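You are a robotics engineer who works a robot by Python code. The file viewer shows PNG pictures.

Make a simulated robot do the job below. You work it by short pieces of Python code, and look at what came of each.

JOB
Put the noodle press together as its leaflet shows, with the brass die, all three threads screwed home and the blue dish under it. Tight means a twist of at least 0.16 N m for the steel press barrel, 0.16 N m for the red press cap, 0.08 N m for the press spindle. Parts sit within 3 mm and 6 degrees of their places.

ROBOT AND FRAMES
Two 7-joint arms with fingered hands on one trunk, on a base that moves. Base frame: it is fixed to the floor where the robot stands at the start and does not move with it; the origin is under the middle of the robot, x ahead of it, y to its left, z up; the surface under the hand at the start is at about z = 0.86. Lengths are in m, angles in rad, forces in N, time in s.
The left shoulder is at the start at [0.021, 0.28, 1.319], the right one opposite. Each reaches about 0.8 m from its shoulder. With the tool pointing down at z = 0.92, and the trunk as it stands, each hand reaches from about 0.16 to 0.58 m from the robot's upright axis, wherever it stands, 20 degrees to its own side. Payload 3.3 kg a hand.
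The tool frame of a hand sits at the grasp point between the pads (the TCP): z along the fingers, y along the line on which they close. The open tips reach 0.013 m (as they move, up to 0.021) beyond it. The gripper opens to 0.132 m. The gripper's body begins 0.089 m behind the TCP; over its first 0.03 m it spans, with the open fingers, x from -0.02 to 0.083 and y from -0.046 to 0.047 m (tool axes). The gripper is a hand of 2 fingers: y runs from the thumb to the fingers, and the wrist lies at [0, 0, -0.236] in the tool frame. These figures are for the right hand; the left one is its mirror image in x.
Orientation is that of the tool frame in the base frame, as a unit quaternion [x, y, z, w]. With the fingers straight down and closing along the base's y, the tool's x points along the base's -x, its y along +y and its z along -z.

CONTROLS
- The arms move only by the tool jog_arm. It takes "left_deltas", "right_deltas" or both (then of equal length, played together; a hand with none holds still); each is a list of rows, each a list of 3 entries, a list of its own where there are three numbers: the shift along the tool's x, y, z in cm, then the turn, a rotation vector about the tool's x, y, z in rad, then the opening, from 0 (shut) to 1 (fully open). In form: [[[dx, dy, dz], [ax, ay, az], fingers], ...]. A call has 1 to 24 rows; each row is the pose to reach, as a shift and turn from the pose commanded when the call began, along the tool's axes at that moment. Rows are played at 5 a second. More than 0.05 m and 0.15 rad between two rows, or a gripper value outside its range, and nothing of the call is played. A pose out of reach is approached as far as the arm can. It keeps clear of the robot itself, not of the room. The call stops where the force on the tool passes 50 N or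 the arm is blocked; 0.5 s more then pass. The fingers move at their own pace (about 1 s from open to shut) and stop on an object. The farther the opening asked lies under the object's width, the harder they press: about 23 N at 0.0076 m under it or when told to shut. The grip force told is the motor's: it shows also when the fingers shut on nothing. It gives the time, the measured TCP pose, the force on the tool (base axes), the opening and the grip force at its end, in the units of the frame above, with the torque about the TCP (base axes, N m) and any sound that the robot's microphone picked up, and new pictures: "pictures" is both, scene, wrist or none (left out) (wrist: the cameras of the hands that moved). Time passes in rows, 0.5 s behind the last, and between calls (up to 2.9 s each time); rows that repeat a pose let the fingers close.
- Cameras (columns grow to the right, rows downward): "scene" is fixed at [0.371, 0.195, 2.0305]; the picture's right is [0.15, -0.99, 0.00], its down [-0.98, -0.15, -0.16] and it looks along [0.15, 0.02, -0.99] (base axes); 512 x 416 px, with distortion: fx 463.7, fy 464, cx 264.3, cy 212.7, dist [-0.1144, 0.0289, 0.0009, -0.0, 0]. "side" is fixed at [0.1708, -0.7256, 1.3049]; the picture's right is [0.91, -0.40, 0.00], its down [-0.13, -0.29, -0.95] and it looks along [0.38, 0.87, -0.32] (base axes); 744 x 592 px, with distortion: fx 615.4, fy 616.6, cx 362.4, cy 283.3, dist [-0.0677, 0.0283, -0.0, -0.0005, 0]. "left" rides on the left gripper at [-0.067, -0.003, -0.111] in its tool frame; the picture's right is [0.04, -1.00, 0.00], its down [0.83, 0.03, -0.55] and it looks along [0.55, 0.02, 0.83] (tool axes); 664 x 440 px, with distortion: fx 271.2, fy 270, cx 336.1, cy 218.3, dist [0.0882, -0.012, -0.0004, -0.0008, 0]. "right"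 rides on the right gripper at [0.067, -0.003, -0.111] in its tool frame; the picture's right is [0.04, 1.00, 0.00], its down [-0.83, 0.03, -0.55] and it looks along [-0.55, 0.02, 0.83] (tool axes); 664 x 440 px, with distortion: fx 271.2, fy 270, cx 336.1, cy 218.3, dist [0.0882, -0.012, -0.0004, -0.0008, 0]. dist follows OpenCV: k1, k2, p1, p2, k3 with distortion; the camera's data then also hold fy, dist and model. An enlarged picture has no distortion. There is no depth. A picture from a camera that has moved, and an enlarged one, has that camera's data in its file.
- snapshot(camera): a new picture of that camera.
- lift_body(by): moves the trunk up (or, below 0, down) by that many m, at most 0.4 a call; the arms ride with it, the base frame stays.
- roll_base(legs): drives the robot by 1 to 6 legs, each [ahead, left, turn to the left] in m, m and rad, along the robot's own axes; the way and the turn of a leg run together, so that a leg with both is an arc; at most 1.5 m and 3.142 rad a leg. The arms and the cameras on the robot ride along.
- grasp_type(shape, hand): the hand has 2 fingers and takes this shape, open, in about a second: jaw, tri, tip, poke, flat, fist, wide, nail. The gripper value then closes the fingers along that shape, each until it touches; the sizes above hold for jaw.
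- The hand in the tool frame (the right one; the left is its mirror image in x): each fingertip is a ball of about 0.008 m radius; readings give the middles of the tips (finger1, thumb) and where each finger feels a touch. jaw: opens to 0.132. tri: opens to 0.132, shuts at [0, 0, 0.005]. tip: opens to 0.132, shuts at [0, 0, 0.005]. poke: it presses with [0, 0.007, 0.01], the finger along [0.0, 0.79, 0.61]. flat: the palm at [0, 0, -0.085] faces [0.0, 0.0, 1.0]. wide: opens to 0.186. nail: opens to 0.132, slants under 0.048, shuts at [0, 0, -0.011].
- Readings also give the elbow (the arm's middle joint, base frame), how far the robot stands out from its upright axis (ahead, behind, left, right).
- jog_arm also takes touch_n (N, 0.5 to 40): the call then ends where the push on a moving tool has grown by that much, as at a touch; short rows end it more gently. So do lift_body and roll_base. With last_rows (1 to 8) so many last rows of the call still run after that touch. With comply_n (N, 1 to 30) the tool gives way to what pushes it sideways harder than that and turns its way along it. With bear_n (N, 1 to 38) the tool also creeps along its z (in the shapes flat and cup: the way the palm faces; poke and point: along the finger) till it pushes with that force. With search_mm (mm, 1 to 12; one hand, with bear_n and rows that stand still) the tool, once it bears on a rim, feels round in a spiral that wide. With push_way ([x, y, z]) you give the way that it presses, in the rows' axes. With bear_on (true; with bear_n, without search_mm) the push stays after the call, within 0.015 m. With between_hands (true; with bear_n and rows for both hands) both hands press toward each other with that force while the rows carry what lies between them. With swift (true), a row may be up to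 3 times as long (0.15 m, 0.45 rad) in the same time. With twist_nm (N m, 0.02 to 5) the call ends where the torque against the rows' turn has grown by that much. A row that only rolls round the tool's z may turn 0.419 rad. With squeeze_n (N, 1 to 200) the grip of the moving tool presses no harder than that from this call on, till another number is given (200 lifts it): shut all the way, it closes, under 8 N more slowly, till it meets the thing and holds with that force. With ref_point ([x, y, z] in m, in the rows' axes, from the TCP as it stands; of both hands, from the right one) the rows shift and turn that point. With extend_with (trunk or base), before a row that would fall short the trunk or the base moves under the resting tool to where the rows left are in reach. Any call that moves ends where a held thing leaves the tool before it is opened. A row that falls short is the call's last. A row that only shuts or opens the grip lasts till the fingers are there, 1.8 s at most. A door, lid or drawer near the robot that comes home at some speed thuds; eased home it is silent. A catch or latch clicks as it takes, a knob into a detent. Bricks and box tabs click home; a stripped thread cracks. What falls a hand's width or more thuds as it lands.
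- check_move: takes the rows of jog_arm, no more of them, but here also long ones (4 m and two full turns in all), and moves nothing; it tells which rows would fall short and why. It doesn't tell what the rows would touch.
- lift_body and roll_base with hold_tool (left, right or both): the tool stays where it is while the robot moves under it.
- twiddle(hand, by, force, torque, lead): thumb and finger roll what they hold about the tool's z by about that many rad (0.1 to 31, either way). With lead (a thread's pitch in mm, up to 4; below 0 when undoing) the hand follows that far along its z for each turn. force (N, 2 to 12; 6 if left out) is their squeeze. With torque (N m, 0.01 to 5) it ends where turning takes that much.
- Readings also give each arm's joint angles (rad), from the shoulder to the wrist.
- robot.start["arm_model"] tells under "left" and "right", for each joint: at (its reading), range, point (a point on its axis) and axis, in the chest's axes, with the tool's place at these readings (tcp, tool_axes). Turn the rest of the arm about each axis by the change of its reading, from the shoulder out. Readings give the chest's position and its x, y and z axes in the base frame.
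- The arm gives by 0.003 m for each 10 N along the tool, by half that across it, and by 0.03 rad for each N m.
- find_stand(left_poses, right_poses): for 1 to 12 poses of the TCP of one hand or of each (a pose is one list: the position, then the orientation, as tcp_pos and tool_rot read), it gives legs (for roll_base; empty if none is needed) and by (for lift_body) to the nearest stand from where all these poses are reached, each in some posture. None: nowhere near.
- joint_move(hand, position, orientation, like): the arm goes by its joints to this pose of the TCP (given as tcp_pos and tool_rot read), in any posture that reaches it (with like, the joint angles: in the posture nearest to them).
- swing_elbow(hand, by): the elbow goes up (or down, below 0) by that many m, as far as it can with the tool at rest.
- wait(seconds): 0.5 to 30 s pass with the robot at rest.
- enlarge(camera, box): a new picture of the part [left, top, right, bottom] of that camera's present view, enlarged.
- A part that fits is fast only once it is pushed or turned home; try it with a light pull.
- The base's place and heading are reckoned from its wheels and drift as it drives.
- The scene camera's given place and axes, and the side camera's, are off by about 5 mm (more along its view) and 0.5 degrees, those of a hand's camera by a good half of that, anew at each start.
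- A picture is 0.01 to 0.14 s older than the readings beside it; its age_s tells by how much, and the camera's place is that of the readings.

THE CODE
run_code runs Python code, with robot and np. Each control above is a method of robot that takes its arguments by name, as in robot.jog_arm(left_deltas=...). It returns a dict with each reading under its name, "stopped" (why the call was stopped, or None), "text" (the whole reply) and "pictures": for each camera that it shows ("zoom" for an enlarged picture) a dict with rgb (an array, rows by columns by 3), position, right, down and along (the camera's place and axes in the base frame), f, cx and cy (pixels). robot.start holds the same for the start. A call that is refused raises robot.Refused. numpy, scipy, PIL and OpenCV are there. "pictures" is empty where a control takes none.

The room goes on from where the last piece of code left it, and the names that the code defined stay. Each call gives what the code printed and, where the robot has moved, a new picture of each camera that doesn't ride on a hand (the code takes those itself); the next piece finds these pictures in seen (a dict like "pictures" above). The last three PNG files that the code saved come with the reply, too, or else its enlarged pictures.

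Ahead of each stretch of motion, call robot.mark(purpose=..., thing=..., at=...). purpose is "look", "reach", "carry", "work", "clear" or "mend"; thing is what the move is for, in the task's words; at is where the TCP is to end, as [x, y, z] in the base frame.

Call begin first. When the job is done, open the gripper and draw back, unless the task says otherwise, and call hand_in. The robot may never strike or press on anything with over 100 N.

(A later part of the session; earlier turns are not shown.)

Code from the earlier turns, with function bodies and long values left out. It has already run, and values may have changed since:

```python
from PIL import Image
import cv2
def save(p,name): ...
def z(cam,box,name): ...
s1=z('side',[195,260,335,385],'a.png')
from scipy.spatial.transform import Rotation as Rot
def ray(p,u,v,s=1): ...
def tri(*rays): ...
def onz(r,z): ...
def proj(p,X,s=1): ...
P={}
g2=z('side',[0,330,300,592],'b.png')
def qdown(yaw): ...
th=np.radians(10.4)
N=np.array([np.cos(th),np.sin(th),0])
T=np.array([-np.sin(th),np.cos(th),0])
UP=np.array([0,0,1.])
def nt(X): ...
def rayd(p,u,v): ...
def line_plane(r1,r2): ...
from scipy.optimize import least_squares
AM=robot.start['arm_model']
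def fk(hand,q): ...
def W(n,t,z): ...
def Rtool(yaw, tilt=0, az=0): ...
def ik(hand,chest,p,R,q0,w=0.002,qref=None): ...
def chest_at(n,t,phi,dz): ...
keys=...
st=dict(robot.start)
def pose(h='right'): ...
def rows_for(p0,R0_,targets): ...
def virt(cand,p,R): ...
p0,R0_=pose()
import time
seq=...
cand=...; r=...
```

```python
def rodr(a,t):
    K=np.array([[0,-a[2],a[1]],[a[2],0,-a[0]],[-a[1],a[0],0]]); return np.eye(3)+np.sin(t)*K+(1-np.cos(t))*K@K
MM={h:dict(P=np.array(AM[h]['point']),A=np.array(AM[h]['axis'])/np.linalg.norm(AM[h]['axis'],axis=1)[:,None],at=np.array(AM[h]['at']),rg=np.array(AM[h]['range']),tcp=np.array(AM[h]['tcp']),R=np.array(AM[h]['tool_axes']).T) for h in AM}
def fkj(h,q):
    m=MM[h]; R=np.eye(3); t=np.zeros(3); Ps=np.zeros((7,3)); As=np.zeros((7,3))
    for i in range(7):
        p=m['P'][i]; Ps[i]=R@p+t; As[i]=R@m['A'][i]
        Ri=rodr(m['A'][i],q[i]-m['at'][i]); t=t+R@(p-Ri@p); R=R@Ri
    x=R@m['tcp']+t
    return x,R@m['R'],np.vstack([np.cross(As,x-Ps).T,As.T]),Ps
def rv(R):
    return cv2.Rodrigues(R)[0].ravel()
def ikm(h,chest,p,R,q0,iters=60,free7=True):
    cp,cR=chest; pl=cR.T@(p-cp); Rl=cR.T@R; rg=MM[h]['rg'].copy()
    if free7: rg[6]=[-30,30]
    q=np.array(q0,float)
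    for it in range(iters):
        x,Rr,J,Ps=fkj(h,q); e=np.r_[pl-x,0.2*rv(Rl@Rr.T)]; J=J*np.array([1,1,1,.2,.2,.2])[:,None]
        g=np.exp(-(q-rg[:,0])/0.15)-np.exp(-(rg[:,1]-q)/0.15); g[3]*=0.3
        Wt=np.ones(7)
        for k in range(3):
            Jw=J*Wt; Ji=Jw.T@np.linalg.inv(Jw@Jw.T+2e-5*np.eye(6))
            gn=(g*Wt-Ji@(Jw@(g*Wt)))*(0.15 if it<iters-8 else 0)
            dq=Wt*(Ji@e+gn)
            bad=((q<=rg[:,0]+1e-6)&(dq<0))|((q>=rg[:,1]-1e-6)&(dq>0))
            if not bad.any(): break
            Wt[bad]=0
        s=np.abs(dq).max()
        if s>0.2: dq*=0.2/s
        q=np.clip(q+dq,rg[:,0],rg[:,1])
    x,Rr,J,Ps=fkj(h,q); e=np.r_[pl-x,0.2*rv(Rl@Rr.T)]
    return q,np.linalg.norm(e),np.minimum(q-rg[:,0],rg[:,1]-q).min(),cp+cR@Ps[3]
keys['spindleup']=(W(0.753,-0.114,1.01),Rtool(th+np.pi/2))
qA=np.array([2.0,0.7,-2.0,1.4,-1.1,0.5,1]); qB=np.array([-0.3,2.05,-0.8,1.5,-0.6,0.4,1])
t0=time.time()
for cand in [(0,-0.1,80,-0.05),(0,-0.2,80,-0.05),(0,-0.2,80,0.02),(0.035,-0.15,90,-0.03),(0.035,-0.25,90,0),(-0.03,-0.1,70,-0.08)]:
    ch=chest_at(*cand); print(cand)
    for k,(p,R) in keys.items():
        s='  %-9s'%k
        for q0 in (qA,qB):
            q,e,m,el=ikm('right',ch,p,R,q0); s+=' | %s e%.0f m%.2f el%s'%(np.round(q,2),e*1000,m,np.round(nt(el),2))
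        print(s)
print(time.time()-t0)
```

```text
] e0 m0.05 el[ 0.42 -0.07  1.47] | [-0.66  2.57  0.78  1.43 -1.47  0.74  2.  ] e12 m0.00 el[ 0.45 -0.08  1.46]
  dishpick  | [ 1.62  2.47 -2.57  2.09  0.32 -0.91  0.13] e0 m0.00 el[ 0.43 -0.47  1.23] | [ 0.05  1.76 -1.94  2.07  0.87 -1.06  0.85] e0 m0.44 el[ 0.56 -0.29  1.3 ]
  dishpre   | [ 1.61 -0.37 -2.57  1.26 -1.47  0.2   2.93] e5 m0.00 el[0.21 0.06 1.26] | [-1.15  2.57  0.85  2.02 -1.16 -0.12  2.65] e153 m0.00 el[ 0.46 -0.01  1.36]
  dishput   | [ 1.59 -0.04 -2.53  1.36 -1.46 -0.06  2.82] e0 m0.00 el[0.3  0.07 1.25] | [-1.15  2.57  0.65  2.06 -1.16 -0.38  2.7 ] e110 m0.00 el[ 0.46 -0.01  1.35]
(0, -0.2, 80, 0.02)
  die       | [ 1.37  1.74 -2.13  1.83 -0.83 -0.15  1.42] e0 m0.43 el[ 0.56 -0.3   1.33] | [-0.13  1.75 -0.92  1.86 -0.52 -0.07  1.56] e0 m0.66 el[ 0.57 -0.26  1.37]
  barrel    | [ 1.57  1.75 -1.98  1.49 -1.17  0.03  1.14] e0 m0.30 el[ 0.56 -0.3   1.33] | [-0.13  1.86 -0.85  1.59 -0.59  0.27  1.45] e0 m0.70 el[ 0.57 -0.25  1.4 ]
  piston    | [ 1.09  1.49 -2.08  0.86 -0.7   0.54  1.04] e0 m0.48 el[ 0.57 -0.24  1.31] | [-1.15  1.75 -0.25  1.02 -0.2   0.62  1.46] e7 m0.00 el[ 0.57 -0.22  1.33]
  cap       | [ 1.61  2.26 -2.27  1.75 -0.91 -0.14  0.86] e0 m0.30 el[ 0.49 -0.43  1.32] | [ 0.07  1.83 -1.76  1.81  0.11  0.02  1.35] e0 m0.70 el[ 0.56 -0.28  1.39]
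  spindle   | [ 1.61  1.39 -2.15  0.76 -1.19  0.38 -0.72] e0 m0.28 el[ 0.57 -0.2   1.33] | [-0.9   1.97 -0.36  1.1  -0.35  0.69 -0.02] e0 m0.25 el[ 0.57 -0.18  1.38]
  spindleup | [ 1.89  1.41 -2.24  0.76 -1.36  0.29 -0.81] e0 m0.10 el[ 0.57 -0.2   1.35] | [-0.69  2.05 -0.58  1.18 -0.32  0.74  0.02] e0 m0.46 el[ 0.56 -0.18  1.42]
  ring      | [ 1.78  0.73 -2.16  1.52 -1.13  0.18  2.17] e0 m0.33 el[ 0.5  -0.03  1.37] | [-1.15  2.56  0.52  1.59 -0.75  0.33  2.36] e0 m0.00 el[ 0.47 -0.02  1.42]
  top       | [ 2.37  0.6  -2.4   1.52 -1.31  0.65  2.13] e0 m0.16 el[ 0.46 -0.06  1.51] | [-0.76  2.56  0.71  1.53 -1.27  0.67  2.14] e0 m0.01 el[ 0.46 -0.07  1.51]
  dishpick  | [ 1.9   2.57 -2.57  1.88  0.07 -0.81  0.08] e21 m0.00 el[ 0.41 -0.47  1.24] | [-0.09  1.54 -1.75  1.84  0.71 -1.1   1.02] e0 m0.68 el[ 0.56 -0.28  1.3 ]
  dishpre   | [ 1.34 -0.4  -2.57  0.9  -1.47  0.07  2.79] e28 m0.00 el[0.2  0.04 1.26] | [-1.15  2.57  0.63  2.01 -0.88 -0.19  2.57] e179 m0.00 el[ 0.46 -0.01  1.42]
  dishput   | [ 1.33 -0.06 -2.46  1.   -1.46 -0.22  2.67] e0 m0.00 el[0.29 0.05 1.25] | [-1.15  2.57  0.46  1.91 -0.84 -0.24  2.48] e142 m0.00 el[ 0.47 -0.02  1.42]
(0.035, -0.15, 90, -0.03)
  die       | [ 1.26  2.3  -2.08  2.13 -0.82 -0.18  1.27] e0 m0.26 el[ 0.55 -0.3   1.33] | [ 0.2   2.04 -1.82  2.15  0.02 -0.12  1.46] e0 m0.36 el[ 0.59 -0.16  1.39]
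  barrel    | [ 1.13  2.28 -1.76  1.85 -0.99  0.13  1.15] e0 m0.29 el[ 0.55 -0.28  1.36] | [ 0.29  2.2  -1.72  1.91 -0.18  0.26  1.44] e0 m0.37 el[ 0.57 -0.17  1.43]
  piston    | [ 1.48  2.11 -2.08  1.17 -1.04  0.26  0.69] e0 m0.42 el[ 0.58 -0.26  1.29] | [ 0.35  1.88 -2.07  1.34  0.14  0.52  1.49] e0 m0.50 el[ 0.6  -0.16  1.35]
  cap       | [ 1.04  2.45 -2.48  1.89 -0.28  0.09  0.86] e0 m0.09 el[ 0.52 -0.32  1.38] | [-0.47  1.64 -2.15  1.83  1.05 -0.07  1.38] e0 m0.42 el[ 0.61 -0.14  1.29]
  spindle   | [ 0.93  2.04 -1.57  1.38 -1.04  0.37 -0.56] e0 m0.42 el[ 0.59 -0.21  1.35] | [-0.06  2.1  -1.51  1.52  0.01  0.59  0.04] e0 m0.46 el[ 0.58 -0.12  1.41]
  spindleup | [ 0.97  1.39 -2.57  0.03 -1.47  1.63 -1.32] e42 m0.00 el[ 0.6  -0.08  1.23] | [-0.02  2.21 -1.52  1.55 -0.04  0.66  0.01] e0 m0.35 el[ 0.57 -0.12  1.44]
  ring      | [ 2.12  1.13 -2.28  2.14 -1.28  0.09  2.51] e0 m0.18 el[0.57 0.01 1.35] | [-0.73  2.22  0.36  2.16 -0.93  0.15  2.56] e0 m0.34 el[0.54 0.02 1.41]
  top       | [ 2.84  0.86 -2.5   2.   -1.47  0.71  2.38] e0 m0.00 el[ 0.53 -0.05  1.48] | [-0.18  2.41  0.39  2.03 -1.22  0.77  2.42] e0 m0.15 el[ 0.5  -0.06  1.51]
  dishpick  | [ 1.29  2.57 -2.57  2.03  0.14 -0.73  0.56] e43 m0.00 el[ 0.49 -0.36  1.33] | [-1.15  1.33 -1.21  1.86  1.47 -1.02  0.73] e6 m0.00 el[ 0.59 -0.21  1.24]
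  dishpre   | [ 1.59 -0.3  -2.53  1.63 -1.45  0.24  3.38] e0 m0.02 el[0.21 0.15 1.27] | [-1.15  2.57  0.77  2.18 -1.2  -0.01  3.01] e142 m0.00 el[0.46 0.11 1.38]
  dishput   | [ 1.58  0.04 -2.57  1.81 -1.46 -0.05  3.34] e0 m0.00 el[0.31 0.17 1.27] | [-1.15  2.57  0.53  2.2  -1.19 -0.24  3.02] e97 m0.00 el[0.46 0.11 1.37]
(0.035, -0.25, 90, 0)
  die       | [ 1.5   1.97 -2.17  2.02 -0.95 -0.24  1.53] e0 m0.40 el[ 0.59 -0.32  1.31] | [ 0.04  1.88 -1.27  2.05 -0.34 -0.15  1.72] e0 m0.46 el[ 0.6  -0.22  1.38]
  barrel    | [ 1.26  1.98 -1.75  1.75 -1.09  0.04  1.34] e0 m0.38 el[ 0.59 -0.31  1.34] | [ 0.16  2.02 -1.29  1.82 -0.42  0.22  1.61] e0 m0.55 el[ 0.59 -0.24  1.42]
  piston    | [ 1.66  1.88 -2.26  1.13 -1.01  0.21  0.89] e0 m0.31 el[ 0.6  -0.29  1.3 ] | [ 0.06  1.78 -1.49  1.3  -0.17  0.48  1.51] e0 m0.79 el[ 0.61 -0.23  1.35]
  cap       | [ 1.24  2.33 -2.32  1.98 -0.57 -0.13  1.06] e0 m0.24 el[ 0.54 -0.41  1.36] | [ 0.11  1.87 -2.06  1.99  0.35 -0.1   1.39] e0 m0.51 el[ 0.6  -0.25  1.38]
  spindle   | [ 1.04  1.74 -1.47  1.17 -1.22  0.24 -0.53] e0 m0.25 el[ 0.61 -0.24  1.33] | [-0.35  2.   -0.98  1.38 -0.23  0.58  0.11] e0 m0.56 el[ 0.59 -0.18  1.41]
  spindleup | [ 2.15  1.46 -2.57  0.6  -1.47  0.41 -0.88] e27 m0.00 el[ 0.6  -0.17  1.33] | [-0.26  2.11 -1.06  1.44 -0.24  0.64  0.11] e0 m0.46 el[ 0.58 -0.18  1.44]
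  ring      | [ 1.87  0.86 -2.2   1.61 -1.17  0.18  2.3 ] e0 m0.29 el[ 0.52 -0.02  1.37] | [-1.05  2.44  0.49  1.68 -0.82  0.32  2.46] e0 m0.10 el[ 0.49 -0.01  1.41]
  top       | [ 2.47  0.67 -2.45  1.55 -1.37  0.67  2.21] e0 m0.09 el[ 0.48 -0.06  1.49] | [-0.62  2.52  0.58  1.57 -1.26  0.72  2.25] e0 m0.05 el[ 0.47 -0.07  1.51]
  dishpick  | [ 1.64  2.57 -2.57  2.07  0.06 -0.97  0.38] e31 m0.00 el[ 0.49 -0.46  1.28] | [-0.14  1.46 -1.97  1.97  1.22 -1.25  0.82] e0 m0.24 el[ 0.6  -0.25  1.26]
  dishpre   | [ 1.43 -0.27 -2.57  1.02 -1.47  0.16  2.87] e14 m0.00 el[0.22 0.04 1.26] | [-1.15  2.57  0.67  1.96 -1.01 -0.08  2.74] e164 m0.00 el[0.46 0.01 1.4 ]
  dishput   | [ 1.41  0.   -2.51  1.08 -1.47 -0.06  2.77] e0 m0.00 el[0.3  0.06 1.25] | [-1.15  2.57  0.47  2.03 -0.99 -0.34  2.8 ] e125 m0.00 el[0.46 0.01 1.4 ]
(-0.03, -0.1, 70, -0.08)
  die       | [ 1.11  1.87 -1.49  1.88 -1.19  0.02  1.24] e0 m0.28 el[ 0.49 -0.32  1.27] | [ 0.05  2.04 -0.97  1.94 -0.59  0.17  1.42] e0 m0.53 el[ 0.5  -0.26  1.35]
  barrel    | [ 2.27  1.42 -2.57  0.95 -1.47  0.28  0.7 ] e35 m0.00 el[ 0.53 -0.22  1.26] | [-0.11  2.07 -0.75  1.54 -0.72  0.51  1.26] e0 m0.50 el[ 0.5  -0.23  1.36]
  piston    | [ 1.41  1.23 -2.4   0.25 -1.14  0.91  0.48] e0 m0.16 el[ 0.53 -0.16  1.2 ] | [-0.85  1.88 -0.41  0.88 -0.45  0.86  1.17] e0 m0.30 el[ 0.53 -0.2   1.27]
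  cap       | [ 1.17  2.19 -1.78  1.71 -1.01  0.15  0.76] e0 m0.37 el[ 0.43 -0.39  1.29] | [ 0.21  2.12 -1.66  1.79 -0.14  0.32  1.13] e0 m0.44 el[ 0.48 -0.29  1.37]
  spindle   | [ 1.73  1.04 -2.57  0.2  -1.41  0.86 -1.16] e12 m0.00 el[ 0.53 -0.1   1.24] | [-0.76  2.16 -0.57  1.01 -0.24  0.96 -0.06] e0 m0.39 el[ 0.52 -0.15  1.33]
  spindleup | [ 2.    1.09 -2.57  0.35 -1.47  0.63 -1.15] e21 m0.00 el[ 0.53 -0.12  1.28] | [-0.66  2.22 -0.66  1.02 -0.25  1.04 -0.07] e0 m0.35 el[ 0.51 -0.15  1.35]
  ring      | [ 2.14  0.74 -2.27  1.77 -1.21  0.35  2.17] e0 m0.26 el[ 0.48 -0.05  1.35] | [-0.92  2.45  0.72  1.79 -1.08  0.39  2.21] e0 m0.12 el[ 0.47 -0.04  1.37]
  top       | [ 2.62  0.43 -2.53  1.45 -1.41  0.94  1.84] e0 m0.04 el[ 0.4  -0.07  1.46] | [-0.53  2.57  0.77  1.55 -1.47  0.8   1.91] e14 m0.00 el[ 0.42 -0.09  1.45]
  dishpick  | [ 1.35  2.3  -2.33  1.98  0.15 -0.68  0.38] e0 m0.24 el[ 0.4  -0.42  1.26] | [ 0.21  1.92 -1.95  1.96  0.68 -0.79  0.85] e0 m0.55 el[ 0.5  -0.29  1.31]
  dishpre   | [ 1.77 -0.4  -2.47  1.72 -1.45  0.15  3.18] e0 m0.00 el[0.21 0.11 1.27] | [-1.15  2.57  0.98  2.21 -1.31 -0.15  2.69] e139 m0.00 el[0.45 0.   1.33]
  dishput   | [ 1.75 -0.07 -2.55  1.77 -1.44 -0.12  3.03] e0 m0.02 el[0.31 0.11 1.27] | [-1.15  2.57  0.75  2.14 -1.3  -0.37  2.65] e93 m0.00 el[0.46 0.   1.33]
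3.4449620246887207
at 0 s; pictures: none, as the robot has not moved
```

```python
pts={'die':W(0.582,-0.158,0.887),'barrel':W(0.6685,-0.151,0.945),'barrelup':W(0.6685,-0.151,0.98),'piston':W(0.755,-0.202,0.893),'cap':W(0.591,-0.314,0.885),'spindle':W(0.753,-0.114,0.968),'spindleup':W(0.753,-0.114,1.01),'ring':W(0.439,0.149,0.99),'top':W(0.439,0.149,1.19)}
def mintilt(ch,p,az=None):
    sh=ch[0]+ch[1]@np.array([0.015,-0.28,0]); d=p-sh
    a=np.arctan2(d[1],d[0]) if az is None else az
    for tl in range(0,70,4):
        q,e,m,el=ikm('right',ch,p,Rtool(th,np.radians(tl),a),qA,iters=40)
        if e<3e-4 and m>0.06: return tl,m
    return 99,0
for phi,n in [(0,0.025),(45,-0.06),(45,-0.035),(60,-0.045),(70,-0.025),(80,0.0)]:
  for ts in [-0.12,-0.2]:
    t=ts+0.28*np.cos(np.radians(phi))-0.02*np.sin(np.radians(phi))
    for dz in [0.05,0,-0.05,-0.1]:
        ch=chest_at(n,t,phi,dz)
        s=' '.join('%s:%d'%(k,mintilt(ch,p)[0]) for k,p in pts.items())
        s+=' | '+' '.join('%.0f/%.2f'%(ikm('right',ch,*keys[k],qA)[1]*1000,ikm('right',ch,*keys[k],qA)[2]) for k in ['dishpick','dishpre','dishput'])
        print(phi,n,round(t,2),dz,s)
```

```text
0 0.025 0.16 0.05 die:12 barrel:28 barrelup:28 piston:99 cap:24 spindle:99 spindleup:52 ring:0 top:0 | 30/0.29 30/0.00 0/0.25
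0 0.025 0.16 0 die:8 barrel:24 barrelup:24 piston:99 cap:16 spindle:52 spindleup:44 ring:0 top:4 | 6/0.31 49/0.00 0/0.12
0 0.025 0.16 -0.05 die:8 barrel:24 barrelup:24 piston:99 cap:16 spindle:44 spindleup:44 ring:0 top:4 | 0/0.56 55/0.00 4/0.00
0 0.025 0.16 -0.1 die:4 barrel:24 barrelup:24 piston:52 cap:12 spindle:44 spindleup:44 ring:0 top:8 | 0/0.56 55/0.00 8/0.00
0 0.025 0.08 0.05 die:12 barrel:28 barrelup:28 piston:99 cap:16 spindle:99 spindleup:56 ring:16 top:16 | 13/0.00 0/0.07 0/0.09
0 0.025 0.08 0 die:8 barrel:24 barrelup:24 piston:99 cap:12 spindle:56 spindleup:48 ring:16 top:16 | 0/0.55 0/0.12 0/0.12
0 0.025 0.08 -0.05 die:8 barrel:24 barrelup:24 piston:99 cap:12 spindle:48 spindleup:44 ring:16 top:16 | 0/0.55 65/0.00 0/0.14
0 0.025 0.08 -0.1 die:4 barrel:24 barrelup:24 piston:48 cap:8 spindle:44 spindleup:44 ring:16 top:20 | 0/0.55 70/0.00 25/0.00
45 -0.06 0.06 0.05 die:0 barrel:4 barrelup:0 piston:32 cap:0 spindle:20 spindleup:20 ring:0 top:0 | 0/0.50 21/0.00 0/0.01
45 -0.06 0.06 0 die:0 barrel:0 barrelup:0 piston:24 cap:0 spindle:20 spindleup:20 ring:0 top:0 | 0/0.47 22/0.00 0/0.00
45 -0.06 0.06 -0.05 die:0 barrel:4 barrelup:4 piston:20 cap:0 spindle:20 spindleup:20 ring:0 top:0 | 0/0.16 21/0.00 0/0.01
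45 -0.06 0.06 -0.1 die:0 barrel:4 barrelup:8 piston:20 cap:0 spindle:20 spindleup:20 ring:0 top:4 | 0/0.29 17/0.00 0/0.04
45 -0.06 -0.02 0.05 die:0 barrel:4 barrelup:4 piston:28 cap:0 spindle:20 spindleup:20 ring:0 top:0 | 0/0.50 19/0.00 0/0.08
45 -0.06 -0.02 0 die:0 barrel:4 barrelup:4 piston:24 cap:0 spindle:20 spindleup:20 ring:0 top:0 | 0/0.49 24/0.00 0/0.04
45 -0.06 -0.02 -0.05 die:0 barrel:4 barrelup:4 piston:20 cap:0 spindle:20 spindleup:20 ring:0 top:4 | 0/0.45 24/0.00 0/0.04
45 -0.06 -0.02 -0.1 die:0 barrel:4 barrelup:4 piston:20 cap:0 spindle:20 spindleup:20 ring:0 top:8 | 0/0.39 21/0.00 0/0.07
45 -0.035 0.06 0.05 die:0 barrel:0 barrelup:0 piston:20 cap:0 spindle:16 spindleup:12 ring:0 top:0 | 0/0.49 30/0.00 0/0.00
45 -0.035 0.06 0 die:0 barrel:0 barrelup:0 piston:16 cap:0 spindle:12 spindleup:12 ring:0 top:0 | 0/0.46 33/0.00 4/0.00
45 -0.035 0.06 -0.05 die:0 barrel:0 barrelup:0 piston:16 cap:0 spindle:12 spindleup:16 ring:0 top:0 | 0/0.17 32/0.00 0/0.00
45 -0.035 0.06 -0.1 die:0 barrel:0 barrelup:36 piston:16 cap:4 spindle:16 spindleup:16 ring:0 top:0 | 0/0.35 28/0.00 0/0.05
45 -0.035 -0.02 0.05 die:0 barrel:0 barrelup:0 piston:20 cap:0 spindle:16 spindleup:16 ring:0 top:0 | 0/0.49 30/0.00 0/0.03
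45 -0.035 -0.02 0 die:0 barrel:0 barrelup:0 piston:16 cap:0 spindle:16 spindleup:16 ring:0 top:0 | 0/0.48 35/0.00 0/0.01
45 -0.035 -0.02 -0.05 die:0 barrel:0 barrelup:0 piston:12 cap:0 spindle:16 spindleup:16 ring:0 top:0 | 0/0.43 35/0.00 0/0.02
45 -0.035 -0.02 -0.1 die:0 barrel:0 barrelup:0 piston:12 cap:8 spindle:16 spindleup:16 ring:0 top:4 | 0/0.33 31/0.00 0/0.05
60 -0.045 0.0 0.05 die:0 barrel:0 barrelup:0 piston:12 cap:0 spindle:8 spindleup:8 ring:0 top:0 | 0/0.03 22/0.00 0/0.00
60 -0.045 0.0 0 die:0 barrel:0 barrelup:0 piston:8 cap:0 spindle:8 spindleup:8 ring:0 top:0 | 0/0.12 12/0.00 6/0.00
60 -0.045 0.0 -0.05 die:0 barrel:8 barrelup:16 piston:8 cap:0 spindle:8 spindleup:8 ring:0 top:0 | 0/0.22 11/0.00 3/0.00
60 -0.045 0.0 -0.1 die:0 barrel:20 barrelup:36 piston:8 cap:0 spindle:8 spindleup:40 ring:0 top:4 | 0/0.20 7/0.00 0/0.01
60 -0.045 -0.08 0.05 die:0 barrel:0 barrelup:0 piston:12 cap:0 spindle:8 spindleup:8 ring:0 top:0 | 0/0.47 12/0.00 0/0.03
60 -0.045 -0.08 0 die:0 barrel:0 barrelup:0 piston:8 cap:0 spindle:8 spindleup:8 ring:0 top:0 | 0/0.05 14/0.00 0/0.01
60 -0.045 -0.08 -0.05 die:0 barrel:0 barrelup:24 piston:8 cap:0 spindle:8 spindleup:12 ring:0 top:0 | 0/0.16 13/0.00 0/0.03
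60 -0.045 -0.08 -0.1 die:8 barrel:28 barrelup:32 piston:8 cap:0 spindle:12 spindleup:12 ring:0 top:8 | 0/0.28 9/0.00 0/0.05
70 -0.025 -0.04 0.05 die:0 barrel:0 barrelup:0 piston:4 cap:0 spindle:0 spindleup:0 ring:0 top:0 | 10/0.00 14/0.00 2/0.00
70 -0.025 -0.04 0 die:0 barrel:0 barrelup:0 piston:0 cap:0 spindle:0 spindleup:0 ring:0 top:0 | 0/0.03 5/0.00 7/0.00
70 -0.025 -0.04 -0.05 die:0 barrel:0 barrelup:8 piston:0 cap:0 spindle:0 spindleup:24 ring:0 top:0 | 0/0.09 3/0.00 4/0.00
70 -0.025 -0.04 -0.1 die:0 barrel:16 barrelup:28 piston:0 cap:0 spindle:28 spindleup:36 ring:0 top:99 | 0/0.22 0/0.00 0/0.00
70 -0.025 -0.12 0.05 die:0 barrel:0 barrelup:0 piston:0 cap:0 spindle:0 spindleup:0 ring:0 top:0 | 15/0.00 9/0.00 0/0.02
70 -0.025 -0.12 0 die:0 barrel:0 barrelup:4 piston:0 cap:0 spindle:0 spindleup:4 ring:0 top:0 | 0/0.00 6/0.00 0/0.01
70 -0.025 -0.12 -0.05 die:0 barrel:4 barrelup:12 piston:0 cap:0 spindle:4 spindleup:28 ring:0 top:0 | 0/0.11 5/0.00 0/0.02
70 -0.025 -0.12 -0.1 die:0 barrel:20 barrelup:28 piston:0 cap:0 spindle:32 spindleup:36 ring:0 top:8 | 0/0.26 2/0.00 0/0.03
80 0.0 -0.09 0.05 die:0 barrel:0 barrelup:0 piston:0 cap:0 spindle:0 spindleup:0 ring:0 top:0 | 39/0.00 9/0.00 1/0.00
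80 0.0 -0.09 0 die:0 barrel:0 barrelup:0 piston:0 cap:0 spindle:0 spindleup:0 ring:0 top:0 | 23/0.00 0/0.00 5/0.00
80 0.0 -0.09 -0.05 die:0 barrel:0 barrelup:0 piston:0 cap:0 spindle:4 spindleup:24 ring:0 top:99 | 8/0.00 0/0.03 1/0.00
80 0.0 -0.09 -0.1 die:0 barrel:0 barrelup:12 piston:0 cap:0 spindle:28 spindleup:36 ring:0 top:99 | 0/0.01 0/0.04 0/0.00
80 0.0 -0.17 0.05 die:0 barrel:0 barrelup:0 piston:0 cap:0 spindle:0 spindleup:0 ring:0 top:0 | 33/0.00 9/0.00 0/0.01
80 0.0 -0.17 0 die:0 barrel:0 barrelup:0 piston:0 cap:0 spindle:0 spindleup:8 ring:0 top:0 | 15/0.00 6/0.00 0/0.00
80 0.0 -0.17 -0.05 die:0 barrel:0 barrelup:0 piston:0 cap:0 spindle:12 spindleup:24 ring:0 top:0 | 0/0.00 0/0.00 0/0.01
80 0.0 -0.17 -0.1 die:0 barrel:8 barrelup:28 piston:0 cap:0 spindle:28 spindleup:40 ring:0 top:8 | 0/0.14 0/0.02 0/0.02
at 0 s; pictures: none, as the robot has not moved
```

```python
def slerp(Ra,Rb,s): return Rot.from_rotvec(s*Rot.from_matrix(Rb@Ra.T).as_rotvec()).as_matrix()@Ra
def test_cand(cand,tilts,verbose=False):
    ch=chest_at(*cand); sh=ch[0]+ch[1]@np.array([0.015,-0.28,0]); out=[]
    yaw=th+np.radians(cand[2])
    for k,p,zup,zend in [('die',pts['die'],1.0,0.99),('barrel',pts['barrel'],1.05,1.06),('piston',pts['piston'],1.02,1.08),('cap',pts['cap'],0.99,1.09),('spindle',pts['spindle'],1.03,1.19)]:
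        d=p-sh; az=np.arctan2(d[1],d[0]); Rk=Rtool(yaw,np.radians(tilts.get(k,0)),az); Rv=Rtool(yaw)
        up=np.array([p[0],p[1],zup]); mid=W(0.56,0.0,max(1.06,zend-0.06)); ring=W(0.439,0.149,max(zend+0.01,1.08))
        seq=[(ring,Rv),(mid,slerp(Rv,Rk,.5)),(up,Rk),(p,Rk),(up,Rk),(mid,Rk),(ring,Rk),(W(0.439,0.149,zend),Rk)]
        r=robot.check_move(right_deltas=rows_for(p0,R0_,[virt(cand,a,b)+(1,) for a,b in seq]))
        s=r.get('right hand would fall short')
        out.append('%s: %s'%(k,'ok' if not s else str(s)[:110]))
    print(cand,tilts); print('   '+'\n   '.join(out))
test_cand((0,-0.13,80,0.05),{})
test_cand((-0.025,-0.1,70,0.05),{})
test_cand((-0.045,-0.05,60,0.03),{'piston':14,'spindle':10})
test_cand((-0.05,0.0,45,0.02),{'piston':24,'spindle':20})
```

```text
(0, -0.13, 80, 0.05) {}
   die: row 2, 3, 4, 5, 6 (row 2: joint 3, 5 at its end (1 is at the shoulder); short by 0.046 m and 0.0 rad; another 
   barrel: row 2, 3, 4, 5, 6 (row 2: joint 3, 5 at its end (1 is at the shoulder); short by 0.046 m and 0.0 rad; another 
   piston: row 2, 3, 4, 5, 6 (row 2: joint 3, 5 at its end (1 is at the shoulder); short by 0.048 m and 0.0 rad; another 
   cap: row 2, 3, 4, 5, 6 (row 2: joint 3, 5 at its end (1 is at the shoulder); short by 0.049 m and 0.0 rad; another 
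   spindle: row 2, 3, 4, 5, 6, 7 (row 2: joint 3, 5 at its end (1 is at the shoulder); short by 0.106 m and 0.0 rad; anoth
(-0.025, -0.1, 70, 0.05) {}
   die: row 3, 4, 6, 8 (row 3: joint 3, 5 at its end (1 is at the shoulder); short by 0.118 m and 0.0 rad; another pos
   barrel: row 3, 4 (row 3: joint 3, 5 at its end (1 is at the shoulder); short by 0.135 m and 0.0 rad; another posture o
   piston: row 3 (row 3: joint 3, 5 at its end (1 is at the shoulder); short by 0.197 m and 0.0 rad; another posture of t
   cap: row 3, 4, 5, 6 (row 3: joint 3, 5 at its end (1 is at the shoulder); short by 0.283 m and 0.0 rad; another pos
   spindle: row 2, 3, 6, 7 (row 2: joint 3, 5 at its end (1 is at the shoulder); short by 0.019 m and 0.0 rad; another pos
(-0.045, -0.05, 60, 0.03) {'piston': 14, 'spindle': 10}
   die: ok
   barrel: ok
   piston: ok
   cap: row 3, 4, 5, 6 (row 3: joint 3, 5 at its end (1 is at the shoulder); short by 0.221 m and 0.0 rad; another pos
   spindle: ok
(-0.05, 0.0, 45, 0.02) {'piston': 24, 'spindle': 20}
   die: ok
   barrel: ok
   piston: ok
   cap: ok
   spindle: ok
at 0 s; pictures: scene, side
```

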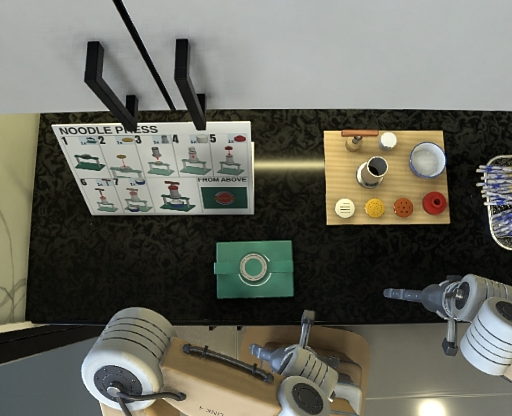

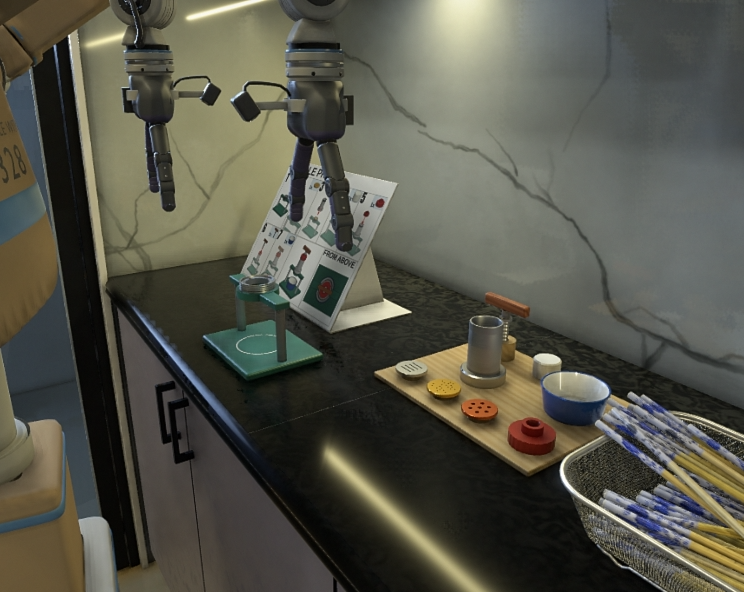

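```python
def on_t(r,t):
    o,d=r; return o+d*(t-o@T)/(d@T)
def on_n(r,n):
    o,d=r; return o+d*(n-o@N)/(d@N)
print('door',nt(on_t(ray(g2,436,120),0.265)),nt(on_t(ray(g2,466,157),0.191)),nt(on_t(ray(g2,498,589),0.233)),nt(on_t(ray(g2,455,170),0.233)),'handle',nt(on_t(ray(g2,420,160),0.196)))
# posts
for uv in [(453,472),(263,328)]: print('post',nt(onz(ray(s1,*uv),0.875)))
print('post dia',np.linalg.norm(on_t(ray(s1,429,400),0.072)-on_t(ray(s1,474,400),0.072)))
print('beam corner top/bot',nt(on_t(ray(s1,422,210),0.0604)),nt(on_t(ray(s1,423,238),0.0604)))
for c,tl in [((-0.06,0.0,45,0),{'piston':26,'spindle':22}),((-0.06,-0.03,50,0),{'piston':22,'spindle':18}),((-0.06,-0.06,50,0),{'piston':20,'spindle':16}),((-0.055,-0.04,55,0),{'piston':16,'spindle':12}),((-0.055,-0.08,55,0),{'piston':16,'spindle':12})]:
    test_cand(c,tl)
```

```text
door [0.3152 0.265  0.7831] [0.3147 0.191  0.7832] [0.3167 0.233  0.3172] [0.3172 0.233  0.751 ] handle [0.2808 0.196  0.789 ]
post [0.4372 0.0733 0.875 ]
post [0.4356 0.2287 0.875 ]
post dia 0.017353690992800316
beam corner top/bot [0.424  0.0604 0.9773] [0.4239 0.0604 0.9676]
(-0.06, 0.0, 45, 0) {'piston': 26, 'spindle': 22}
   die: ok
   barrel: row 3, 5 (row 3: joint 3 at its end (1 is at the shoulder); short by 0.004 m and 0.0 rad; another posture of t
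   piston: ok
   cap: ok
   spindle: ok
(-0.06, -0.03, 50, 0) {'piston': 22, 'spindle': 18}
   die: ok
   barrel: ok
   piston: ok
   cap: row 3, 7, 8 (row 3: joint 3, 5 at its end (1 is at the shoulder); short by 0.093 m and 0.0 rad; another postur
   spindle: ok
(-0.06, -0.06, 50, 0) {'piston': 20, 'spindle': 16}
   die: ok
   barrel: ok
   piston: ok
   cap: row 3, 5, 7, 8 (row 3: joint 3, 5 at its end (1 is at the shoulder); short by 0.035 m and 0.0 rad; another pos
   spindle: ok
(-0.055, -0.04, 55, 0) {'piston': 16, 'spindle': 12}
   die: ok
   barrel: ok
   piston: ok
   cap: row 3, 4, 5, 6 (row 3: joint 3, 5 at its end (1 is at the shoulder); short by 0.184 m and 0.0 rad; another pos
   spindle: ok
(-0.055, -0.08, 55, 0) {'piston': 16, 'spindle': 12}
   die: ok
   barrel: ok
   piston: ok
   cap: row 3, 4, 7, 8 (row 3: joint 3, 5 at its end (1 is at the shoulder); short by 0.127 m and 0.0 rad; another pos
   spindle: ok
at 0 s; pictures: scene, side
```

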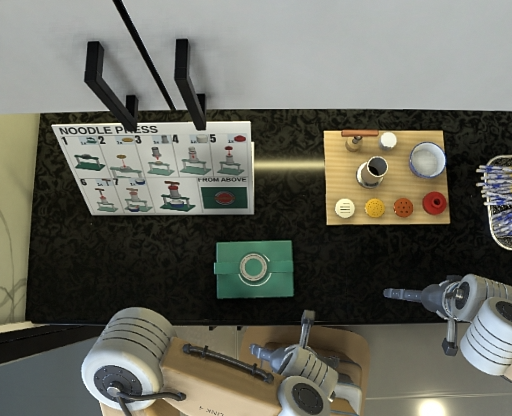

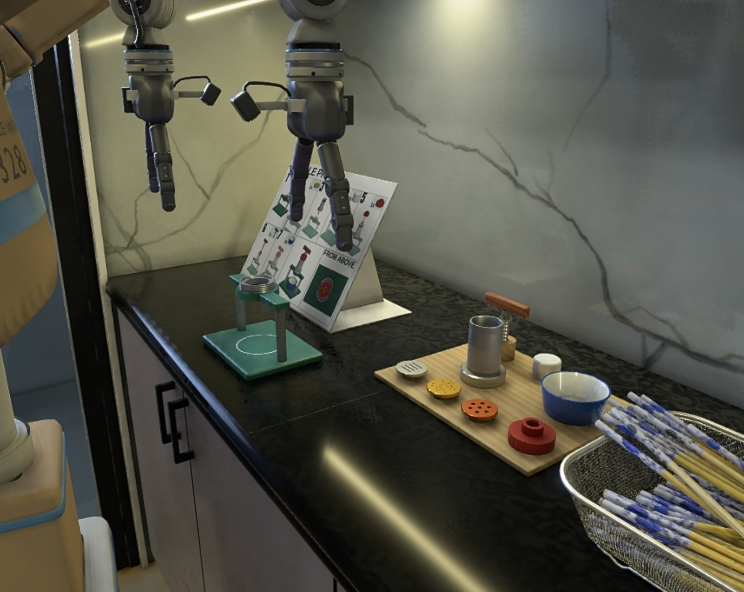

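```python
def test_dish(cand,tilt,flip,alpha=0,azp=0):
    az=th+np.radians(alpha); a=np.array([np.cos(az),np.sin(az),0]); f=np.pi if flip else 0
    Rd=Rtool(az+f,np.radians(tilt),az); ap=th+np.radians(azp); Rp=Rtool(ap+f,np.radians(tilt),ap); Rv=Rtool(th+np.radians(cand[2]))
    c=W(0.439,0.149,0.908)
    seq=[(W(0.439,0.149,1.15),Rv),(W(0.58,-0.1,1.05),slerp(Rv,Rp,.5)),(W(0.68,-0.297,0.95),Rp),(W(0.697,-0.297,0.902),Rp),(W(0.68,-0.297,0.95),Rp),(W(0.5,-0.12,0.94),slerp(Rp,Rd,.5)),(W(0.37,0.0,0.93),Rd),(W(0.34,0.08,0.92),Rd),(c-0.07*a+0.01*UP,Rd),(c,Rd),(c-0.05*a,Rd)]
    r=robot.check_move(right_deltas=rows_for(p0,R0_,[virt(cand,a_,b)+(1,) for a_,b in seq]))
    print('   dish',tilt,flip,alpha,str(r.get('right hand would fall short'))[:130])
for c,tl in [((-0.055,-0.03,46,0.03),{'piston':26,'spindle':20}),((-0.055,-0.05,48,0.03),{'piston':24,'spindle':20}),((-0.055,-0.05,47,0.0),{'piston':22,'spindle':20})]:
    test_cand(c,tl)
    for tilt in (48,60):
        for flip in (0,1):
            for al in (0,10): test_dish(c,tilt,flip,al)
```

```text
(-0.055, -0.03, 46, 0.03) {'piston': 26, 'spindle': 20}
   die: ok
   barrel: ok
   piston: ok
   cap: ok
   spindle: ok
   dish 48 0 0 row 7, 8 (row 7: joint 6 at its end (1 is at the shoulder); short by 0.012 m and 0.0 rad; another posture of the arm reaches the l
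   dish 48 0 10 row 6, 7, 8 (row 6: joint 3, 5 at its end (1 is at the shoulder); short by 0.021 m and 0.0 rad; another posture of the arm reaches
   dish 48 1 0 row 7, 8 (row 7: joint 6 at its end (1 is at the shoulder); short by 0.014 m and 0.0 rad; another posture of the arm reaches the l
   dish 48 1 10 row 6, 7 (row 6: joint 3, 7 at its end (1 is at the shoulder); short by 0.03 m and 0.017 rad; another posture of the arm reaches t
   dish 60 0 0 row 7, 8, 9, 10, 11 (row 7: the arm would meet the robot's body; short by 0.033 m and 0.0 rad; another posture of the arm reaches 
   dish 60 0 10 row 8, 9, 10, 11 (row 8: the arm would meet the robot's body; short by 0.044 m and 0.0 rad; another posture of the arm reaches the
   dish 60 1 0 row 6, 7, 8, 9, 10, 11 (row 6: joint 3, 7 at its end (1 is at the shoulder); short by 0.138 m and 0.0 rad; another posture of the 
   dish 60 1 10 row 6, 7, 8, 9, 10, 11 (row 6: joint 3, 7 at its end (1 is at the shoulder); short by 0.144 m and 0.052 rad; another posture of th
(-0.055, -0.05, 48, 0.03) {'piston': 24, 'spindle': 20}
   die: ok
   barrel: ok
   piston: ok
   cap: ok
   spindle: ok
   dish 48 0 0 row 7, 8 (row 7: joint 6 at its end (1 is at the shoulder); short by 0.02 m and 0.0 rad; another posture of the arm reaches the la
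   dish 48 0 10 None
   dish 48 1 0 row 7, 8 (row 7: joint 6 at its end (1 is at the shoulder); short by 0.021 m and 0.0 rad; another posture of the arm reaches the l
   dish 48 1 10 None
   dish 60 0 0 row 6, 7, 8, 9, 10, 11 (row 6: joint 5 at its end (1 is at the shoulder); short by 0.114 m and 0.0 rad; another posture of the arm
   dish 60 0 10 row 8, 9, 10, 11 (row 8: the arm would meet the robot's body; short by 0.065 m and 0.0 rad; another posture of the arm reaches the
   dish 60 1 0 row 6, 7, 8, 9, 10 (row 6: joint 3, 7 at its end (1 is at the shoulder); short by 0.146 m and 0.0 rad; another posture of the arm 
   dish 60 1 10 row 6, 7, 8, 9, 10, 11 (row 6: joint 3, 7 at its end (1 is at the shoulder); short by 0.149 m and 0.07 rad; another posture of the
(-0.055, -0.05, 47, 0.0) {'piston': 22, 'spindle': 20}
   die: ok
   barrel: ok
   piston: ok
   cap: ok
   spindle: ok
   dish 48 0 0 row 6, 7, 8, 9, 10, 11 (row 6: joint 3, 5 at its end (1 is at the shoulder); short by 0.054 m and 0.017 rad; another posture of th
   dish 48 0 10 row 8 (row 8: joint 6 at its end (1 is at the shoulder); short by 0.082 m and 0.0 rad; another posture of the arm reaches the last
   dish 48 1 0 row 6, 7, 8, 9, 10, 11 (row 6: joint 3, 5 at its end (1 is at the shoulder); short by 0.054 m and 0.017 rad; another posture of th
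   dish 48 1 10 row 8 (row 8: joint 6 at its end (1 is at the shoulder); short by 0.076 m and 0.0 rad; another posture of the arm reaches the last
   dish 60 0 0 row 6, 7, 8, 9, 10, 11 (row 6: joint 5 at its end (1 is at the shoulder); short by 0.122 m and 0.0 rad; another posture of the arm
   dish 60 0 10 row 8, 9, 10, 11 (row 8: the arm would meet the robot's body; short by 0.083 m and 0.0 rad; another posture of the arm reaches the
   dish 60 1 0 row 6, 7, 8, 9, 10 (row 6: joint 3, 7 at its end (1 is at the shoulder); short by 0.159 m and 0.0 rad; another posture of the arm 
   dish 60 1 10 row 6, 7, 8, 9, 10, 11 (row 6: joint 3, 7 at its end (1 is at the shoulder); short by 0.167 m and 0.07 rad; another posture of the
at 0 s; pictures: scene, side
```

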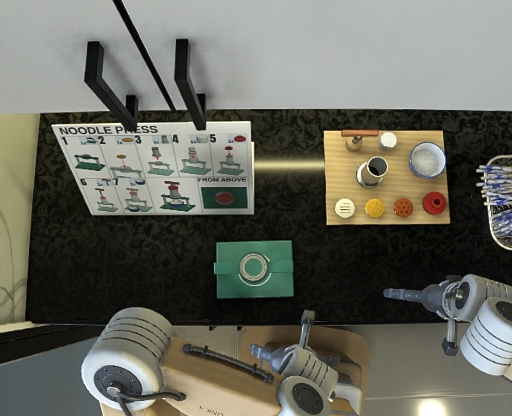

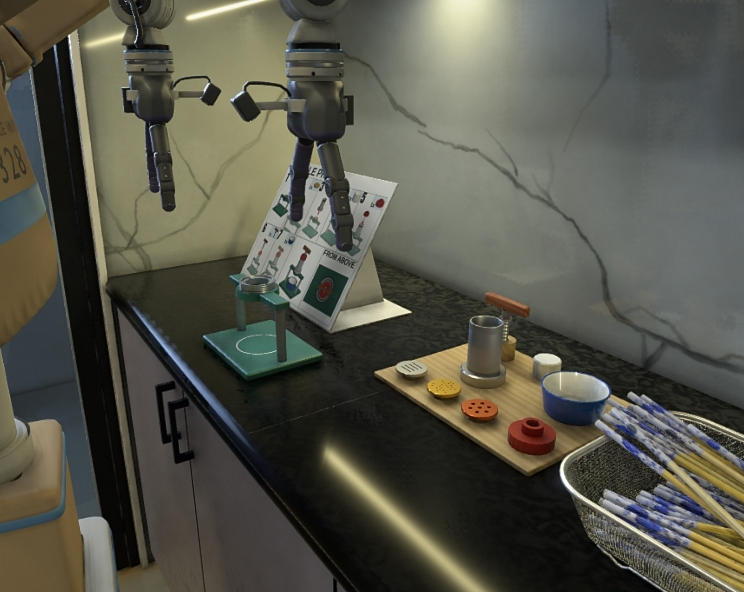

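```python
def se2log(a,b):
    c,s=np.cos(a[2]),np.sin(a[2]); d=np.array([[c,s],[-s,c]])@(np.array(b[:2])-np.array(a[:2])); w=b[2]-a[2]
    if abs(w)<1e-6: return [d[0],d[1],0]
    V=np.array([[np.sin(w),-(1-np.cos(w))],[1-np.cos(w),np.sin(w)]])/w
    v=np.linalg.solve(V,d); return [float(v[0]),float(v[1]),float(w)]
a0=list(st['robot x, y, heading']); a1=list(W(-0.055,-0.02,0)[:2])+[0.33]; a2=list(W(-0.056,-0.045,0)[:2])+[th+np.radians(47.5)]
legs=[se2log(a0,a1),se2log(a1,a2)]; print(legs,a2)
robot.mark(purpose='reach',thing='brass die',at=[0.258,0.219,1.187])
r=robot.roll_base(legs=legs); print(r['text']); st=r
if not r['stopped']:
    r=robot.lift_body(by=0.03); print(r['text']); st=r
R1=robot.snapshot(camera='right')['pictures']['right']; save(R1,'a.png')
```

```text
[[-0.052658827563512194, -0.022495429156151558, 0.334], [-0.012868059845463456, -0.0220259749102049, 0.6805456369047167]] [np.float64(-0.046956640829274414), np.float64(-0.05436978832063372), np.float64(1.0105456369047168)]
clock: 3.5
left_tcp_pos: [-0.0168, 0.2248, 1.1637]
left_tool_rot: [-0.494, 0.869, 0.0, 0.0]
left_force: [-0.7, -0.4, -0.5]
left_torque: [-0.02, 0.03, -0.01]
left_width: 0.1316
left_gripper_force: 0.1
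left_shape: jaw
left_fingertips: [[-0.0001, 0.0742, 0.0046], [0.0001, -0.0747, 0.0052]]
left_joint angles: [2.175, 0.276, -1.536, 2.213, -1.356, 0.574, -1.129]
left_elbow: [-0.1981, 0.3345, 1.4835]
right_tcp_pos: [0.254, 0.2235, 1.158]
right_tool_rot: [-0.494, 0.869, -0.001, 0.0]
right_force: [-0.1, 0.9, 0.0]
right_torque: [-0.03, -0.02, -0.01]
right_width: 0.1317
right_gripper_force: 0.1
right_shape: jaw
right_fingertips: [[0.0001, 0.0734, 0.0046], [0.0004, -0.0736, 0.0049]]
right_joint angles: [2.206, 0.105, -1.955, 1.553, -1.276, 0.63, 1.421]
right_elbow: [0.3357, 0.0238, 1.4841]
trunk travel left (down, up): [-0.6, 0.161]
robot x, y, heading: [-0.0489, -0.0551, 1.029]
stands out: [0.438, 0.306, 0.392, 0.348]
chest position: [-0.0423, -0.0512, 1.3193]
chest axes: [[0.5122, 0.8588, -0.0087], [-0.8589, 0.5122, 0.0001], [0.0045, 0.0074, 1.0]]
clock: 4.5
left_tcp_pos: [-0.0171, 0.2258, 1.1943]
left_tool_rot: [-0.494, 0.87, -0.001, -0.001]
left_force: [-0.1, -0.1, 0.8]
left_torque: [-0.02, -0.01, 0.01]
left_width: 0.1316
left_gripper_force: 0.1
left_shape: jaw
left_fingertips: [[-0.0001, 0.0742, 0.0046], [0.0001, -0.0747, 0.0052]]
left_joint angles: [2.101, 0.267, -1.443, 2.203, -1.463, 0.562, -1.143]
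left_elbow: [-0.1928, 0.3417, 1.4945]
right_tcp_pos: [0.2548, 0.2232, 1.1872]
right_tool_rot: [-0.494, 0.869, -0.001, 0.0]
right_force: [-0.3, 0.1, 0.3]
right_torque: [0.0, 0.01, 0.02]
right_width: 0.1317
right_gripper_force: 0.1
right_shape: jaw
right_fingertips: [[0.0001, 0.0734, 0.0046], [0.0004, -0.0736, 0.0049]]
right_joint angles: [2.108, 0.122, -1.794, 1.497, -1.463, 0.538, 1.344]
right_elbow: [0.3425, 0.0294, 1.4916]
trunk travel left (down, up): [-0.63, 0.131]
robot x, y, heading: [-0.0489, -0.0551, 1.027]
stands out: [0.439, 0.306, 0.394, 0.349]
chest position: [-0.043, -0.052, 1.3456]
chest axes: [[0.5129, 0.8584, -0.0067], [-0.8584, 0.5129, -0.0003], [0.0032, 0.0058, 1.0]]
at 4 s; pictures: scene, side, a.png
```

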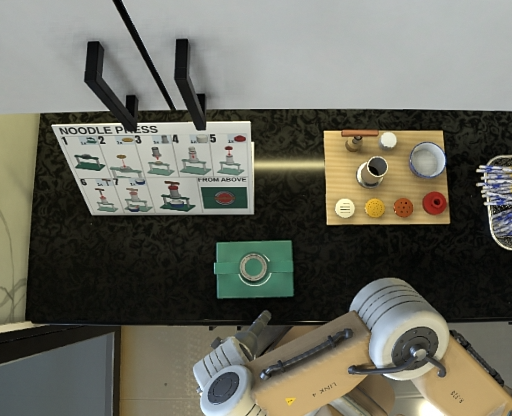

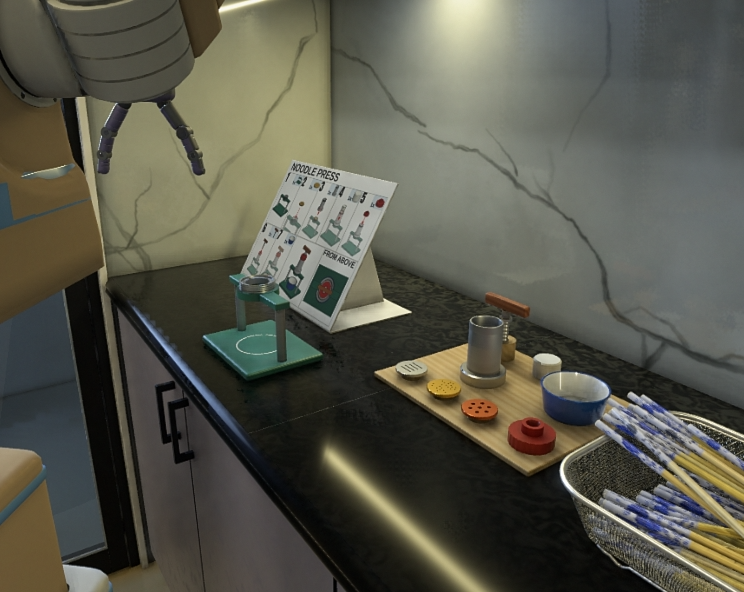

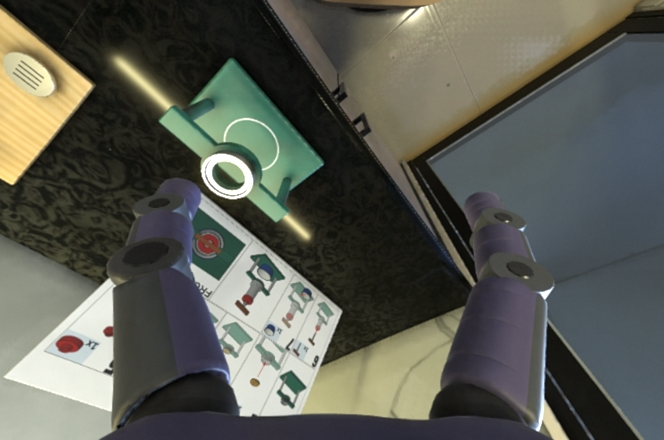

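```python
def zz(cam,box,name=None,s=1):
    r=robot.enlarge(camera=cam,box=[int(b) for b in box]); p=r['pictures']['zoom']; p['cam']=cam
    if cam in('left','right'):
        p['tcp']=np.array(st[cam+'_tcp_pos']); p['Rt']=Rot.from_quat(st[cam+'_tool_rot']).as_matrix()
    if name:
        im=Image.fromarray(p['rgb'])
        if s!=1: im=im.resize((int(im.size[0]*s),int(im.size[1]*s)),Image.LANCZOS)
        im.save(name)
    return p
h1=zz('right',[140,50,400,225],'a.png',2)
sf1=zz('side',[85,85,225,190],'b.png',1)
h1f=zz('right',[120,160,540,300],'c.png',2)
for k in ['ring','circle','cornerFR','cornerBR','cornerFL']: print(k,proj(h1,P[k][0],2))
pp,RR=pose()
for ft in st['right_fingertips']: print(proj(sf1,pp+RR@np.array(ft)),proj(h1f,pp+RR@np.array(ft),2))
print(RR.T@(h1['position']-pp),RR.T@h1['along'],RR.T@h1['right'])
```

```text
ring [439.1093 621.3204]
circle [561.0069 463.1551]
cornerFR [464.569   30.3783]
cornerBR [165.7489 362.6712]
cornerFL [926.3182 554.6968]
[120.1591 455.8802] [1158.594   353.5951]
[616.5822 464.7485] [183.8438 317.8539]
[ 0.0664 -0.0025 -0.1134] [-0.5513  0.0243  0.8339] [ 0.0401  0.9991 -0.0025]
at 4 s; pictures: a.png, b.png, c.png
```

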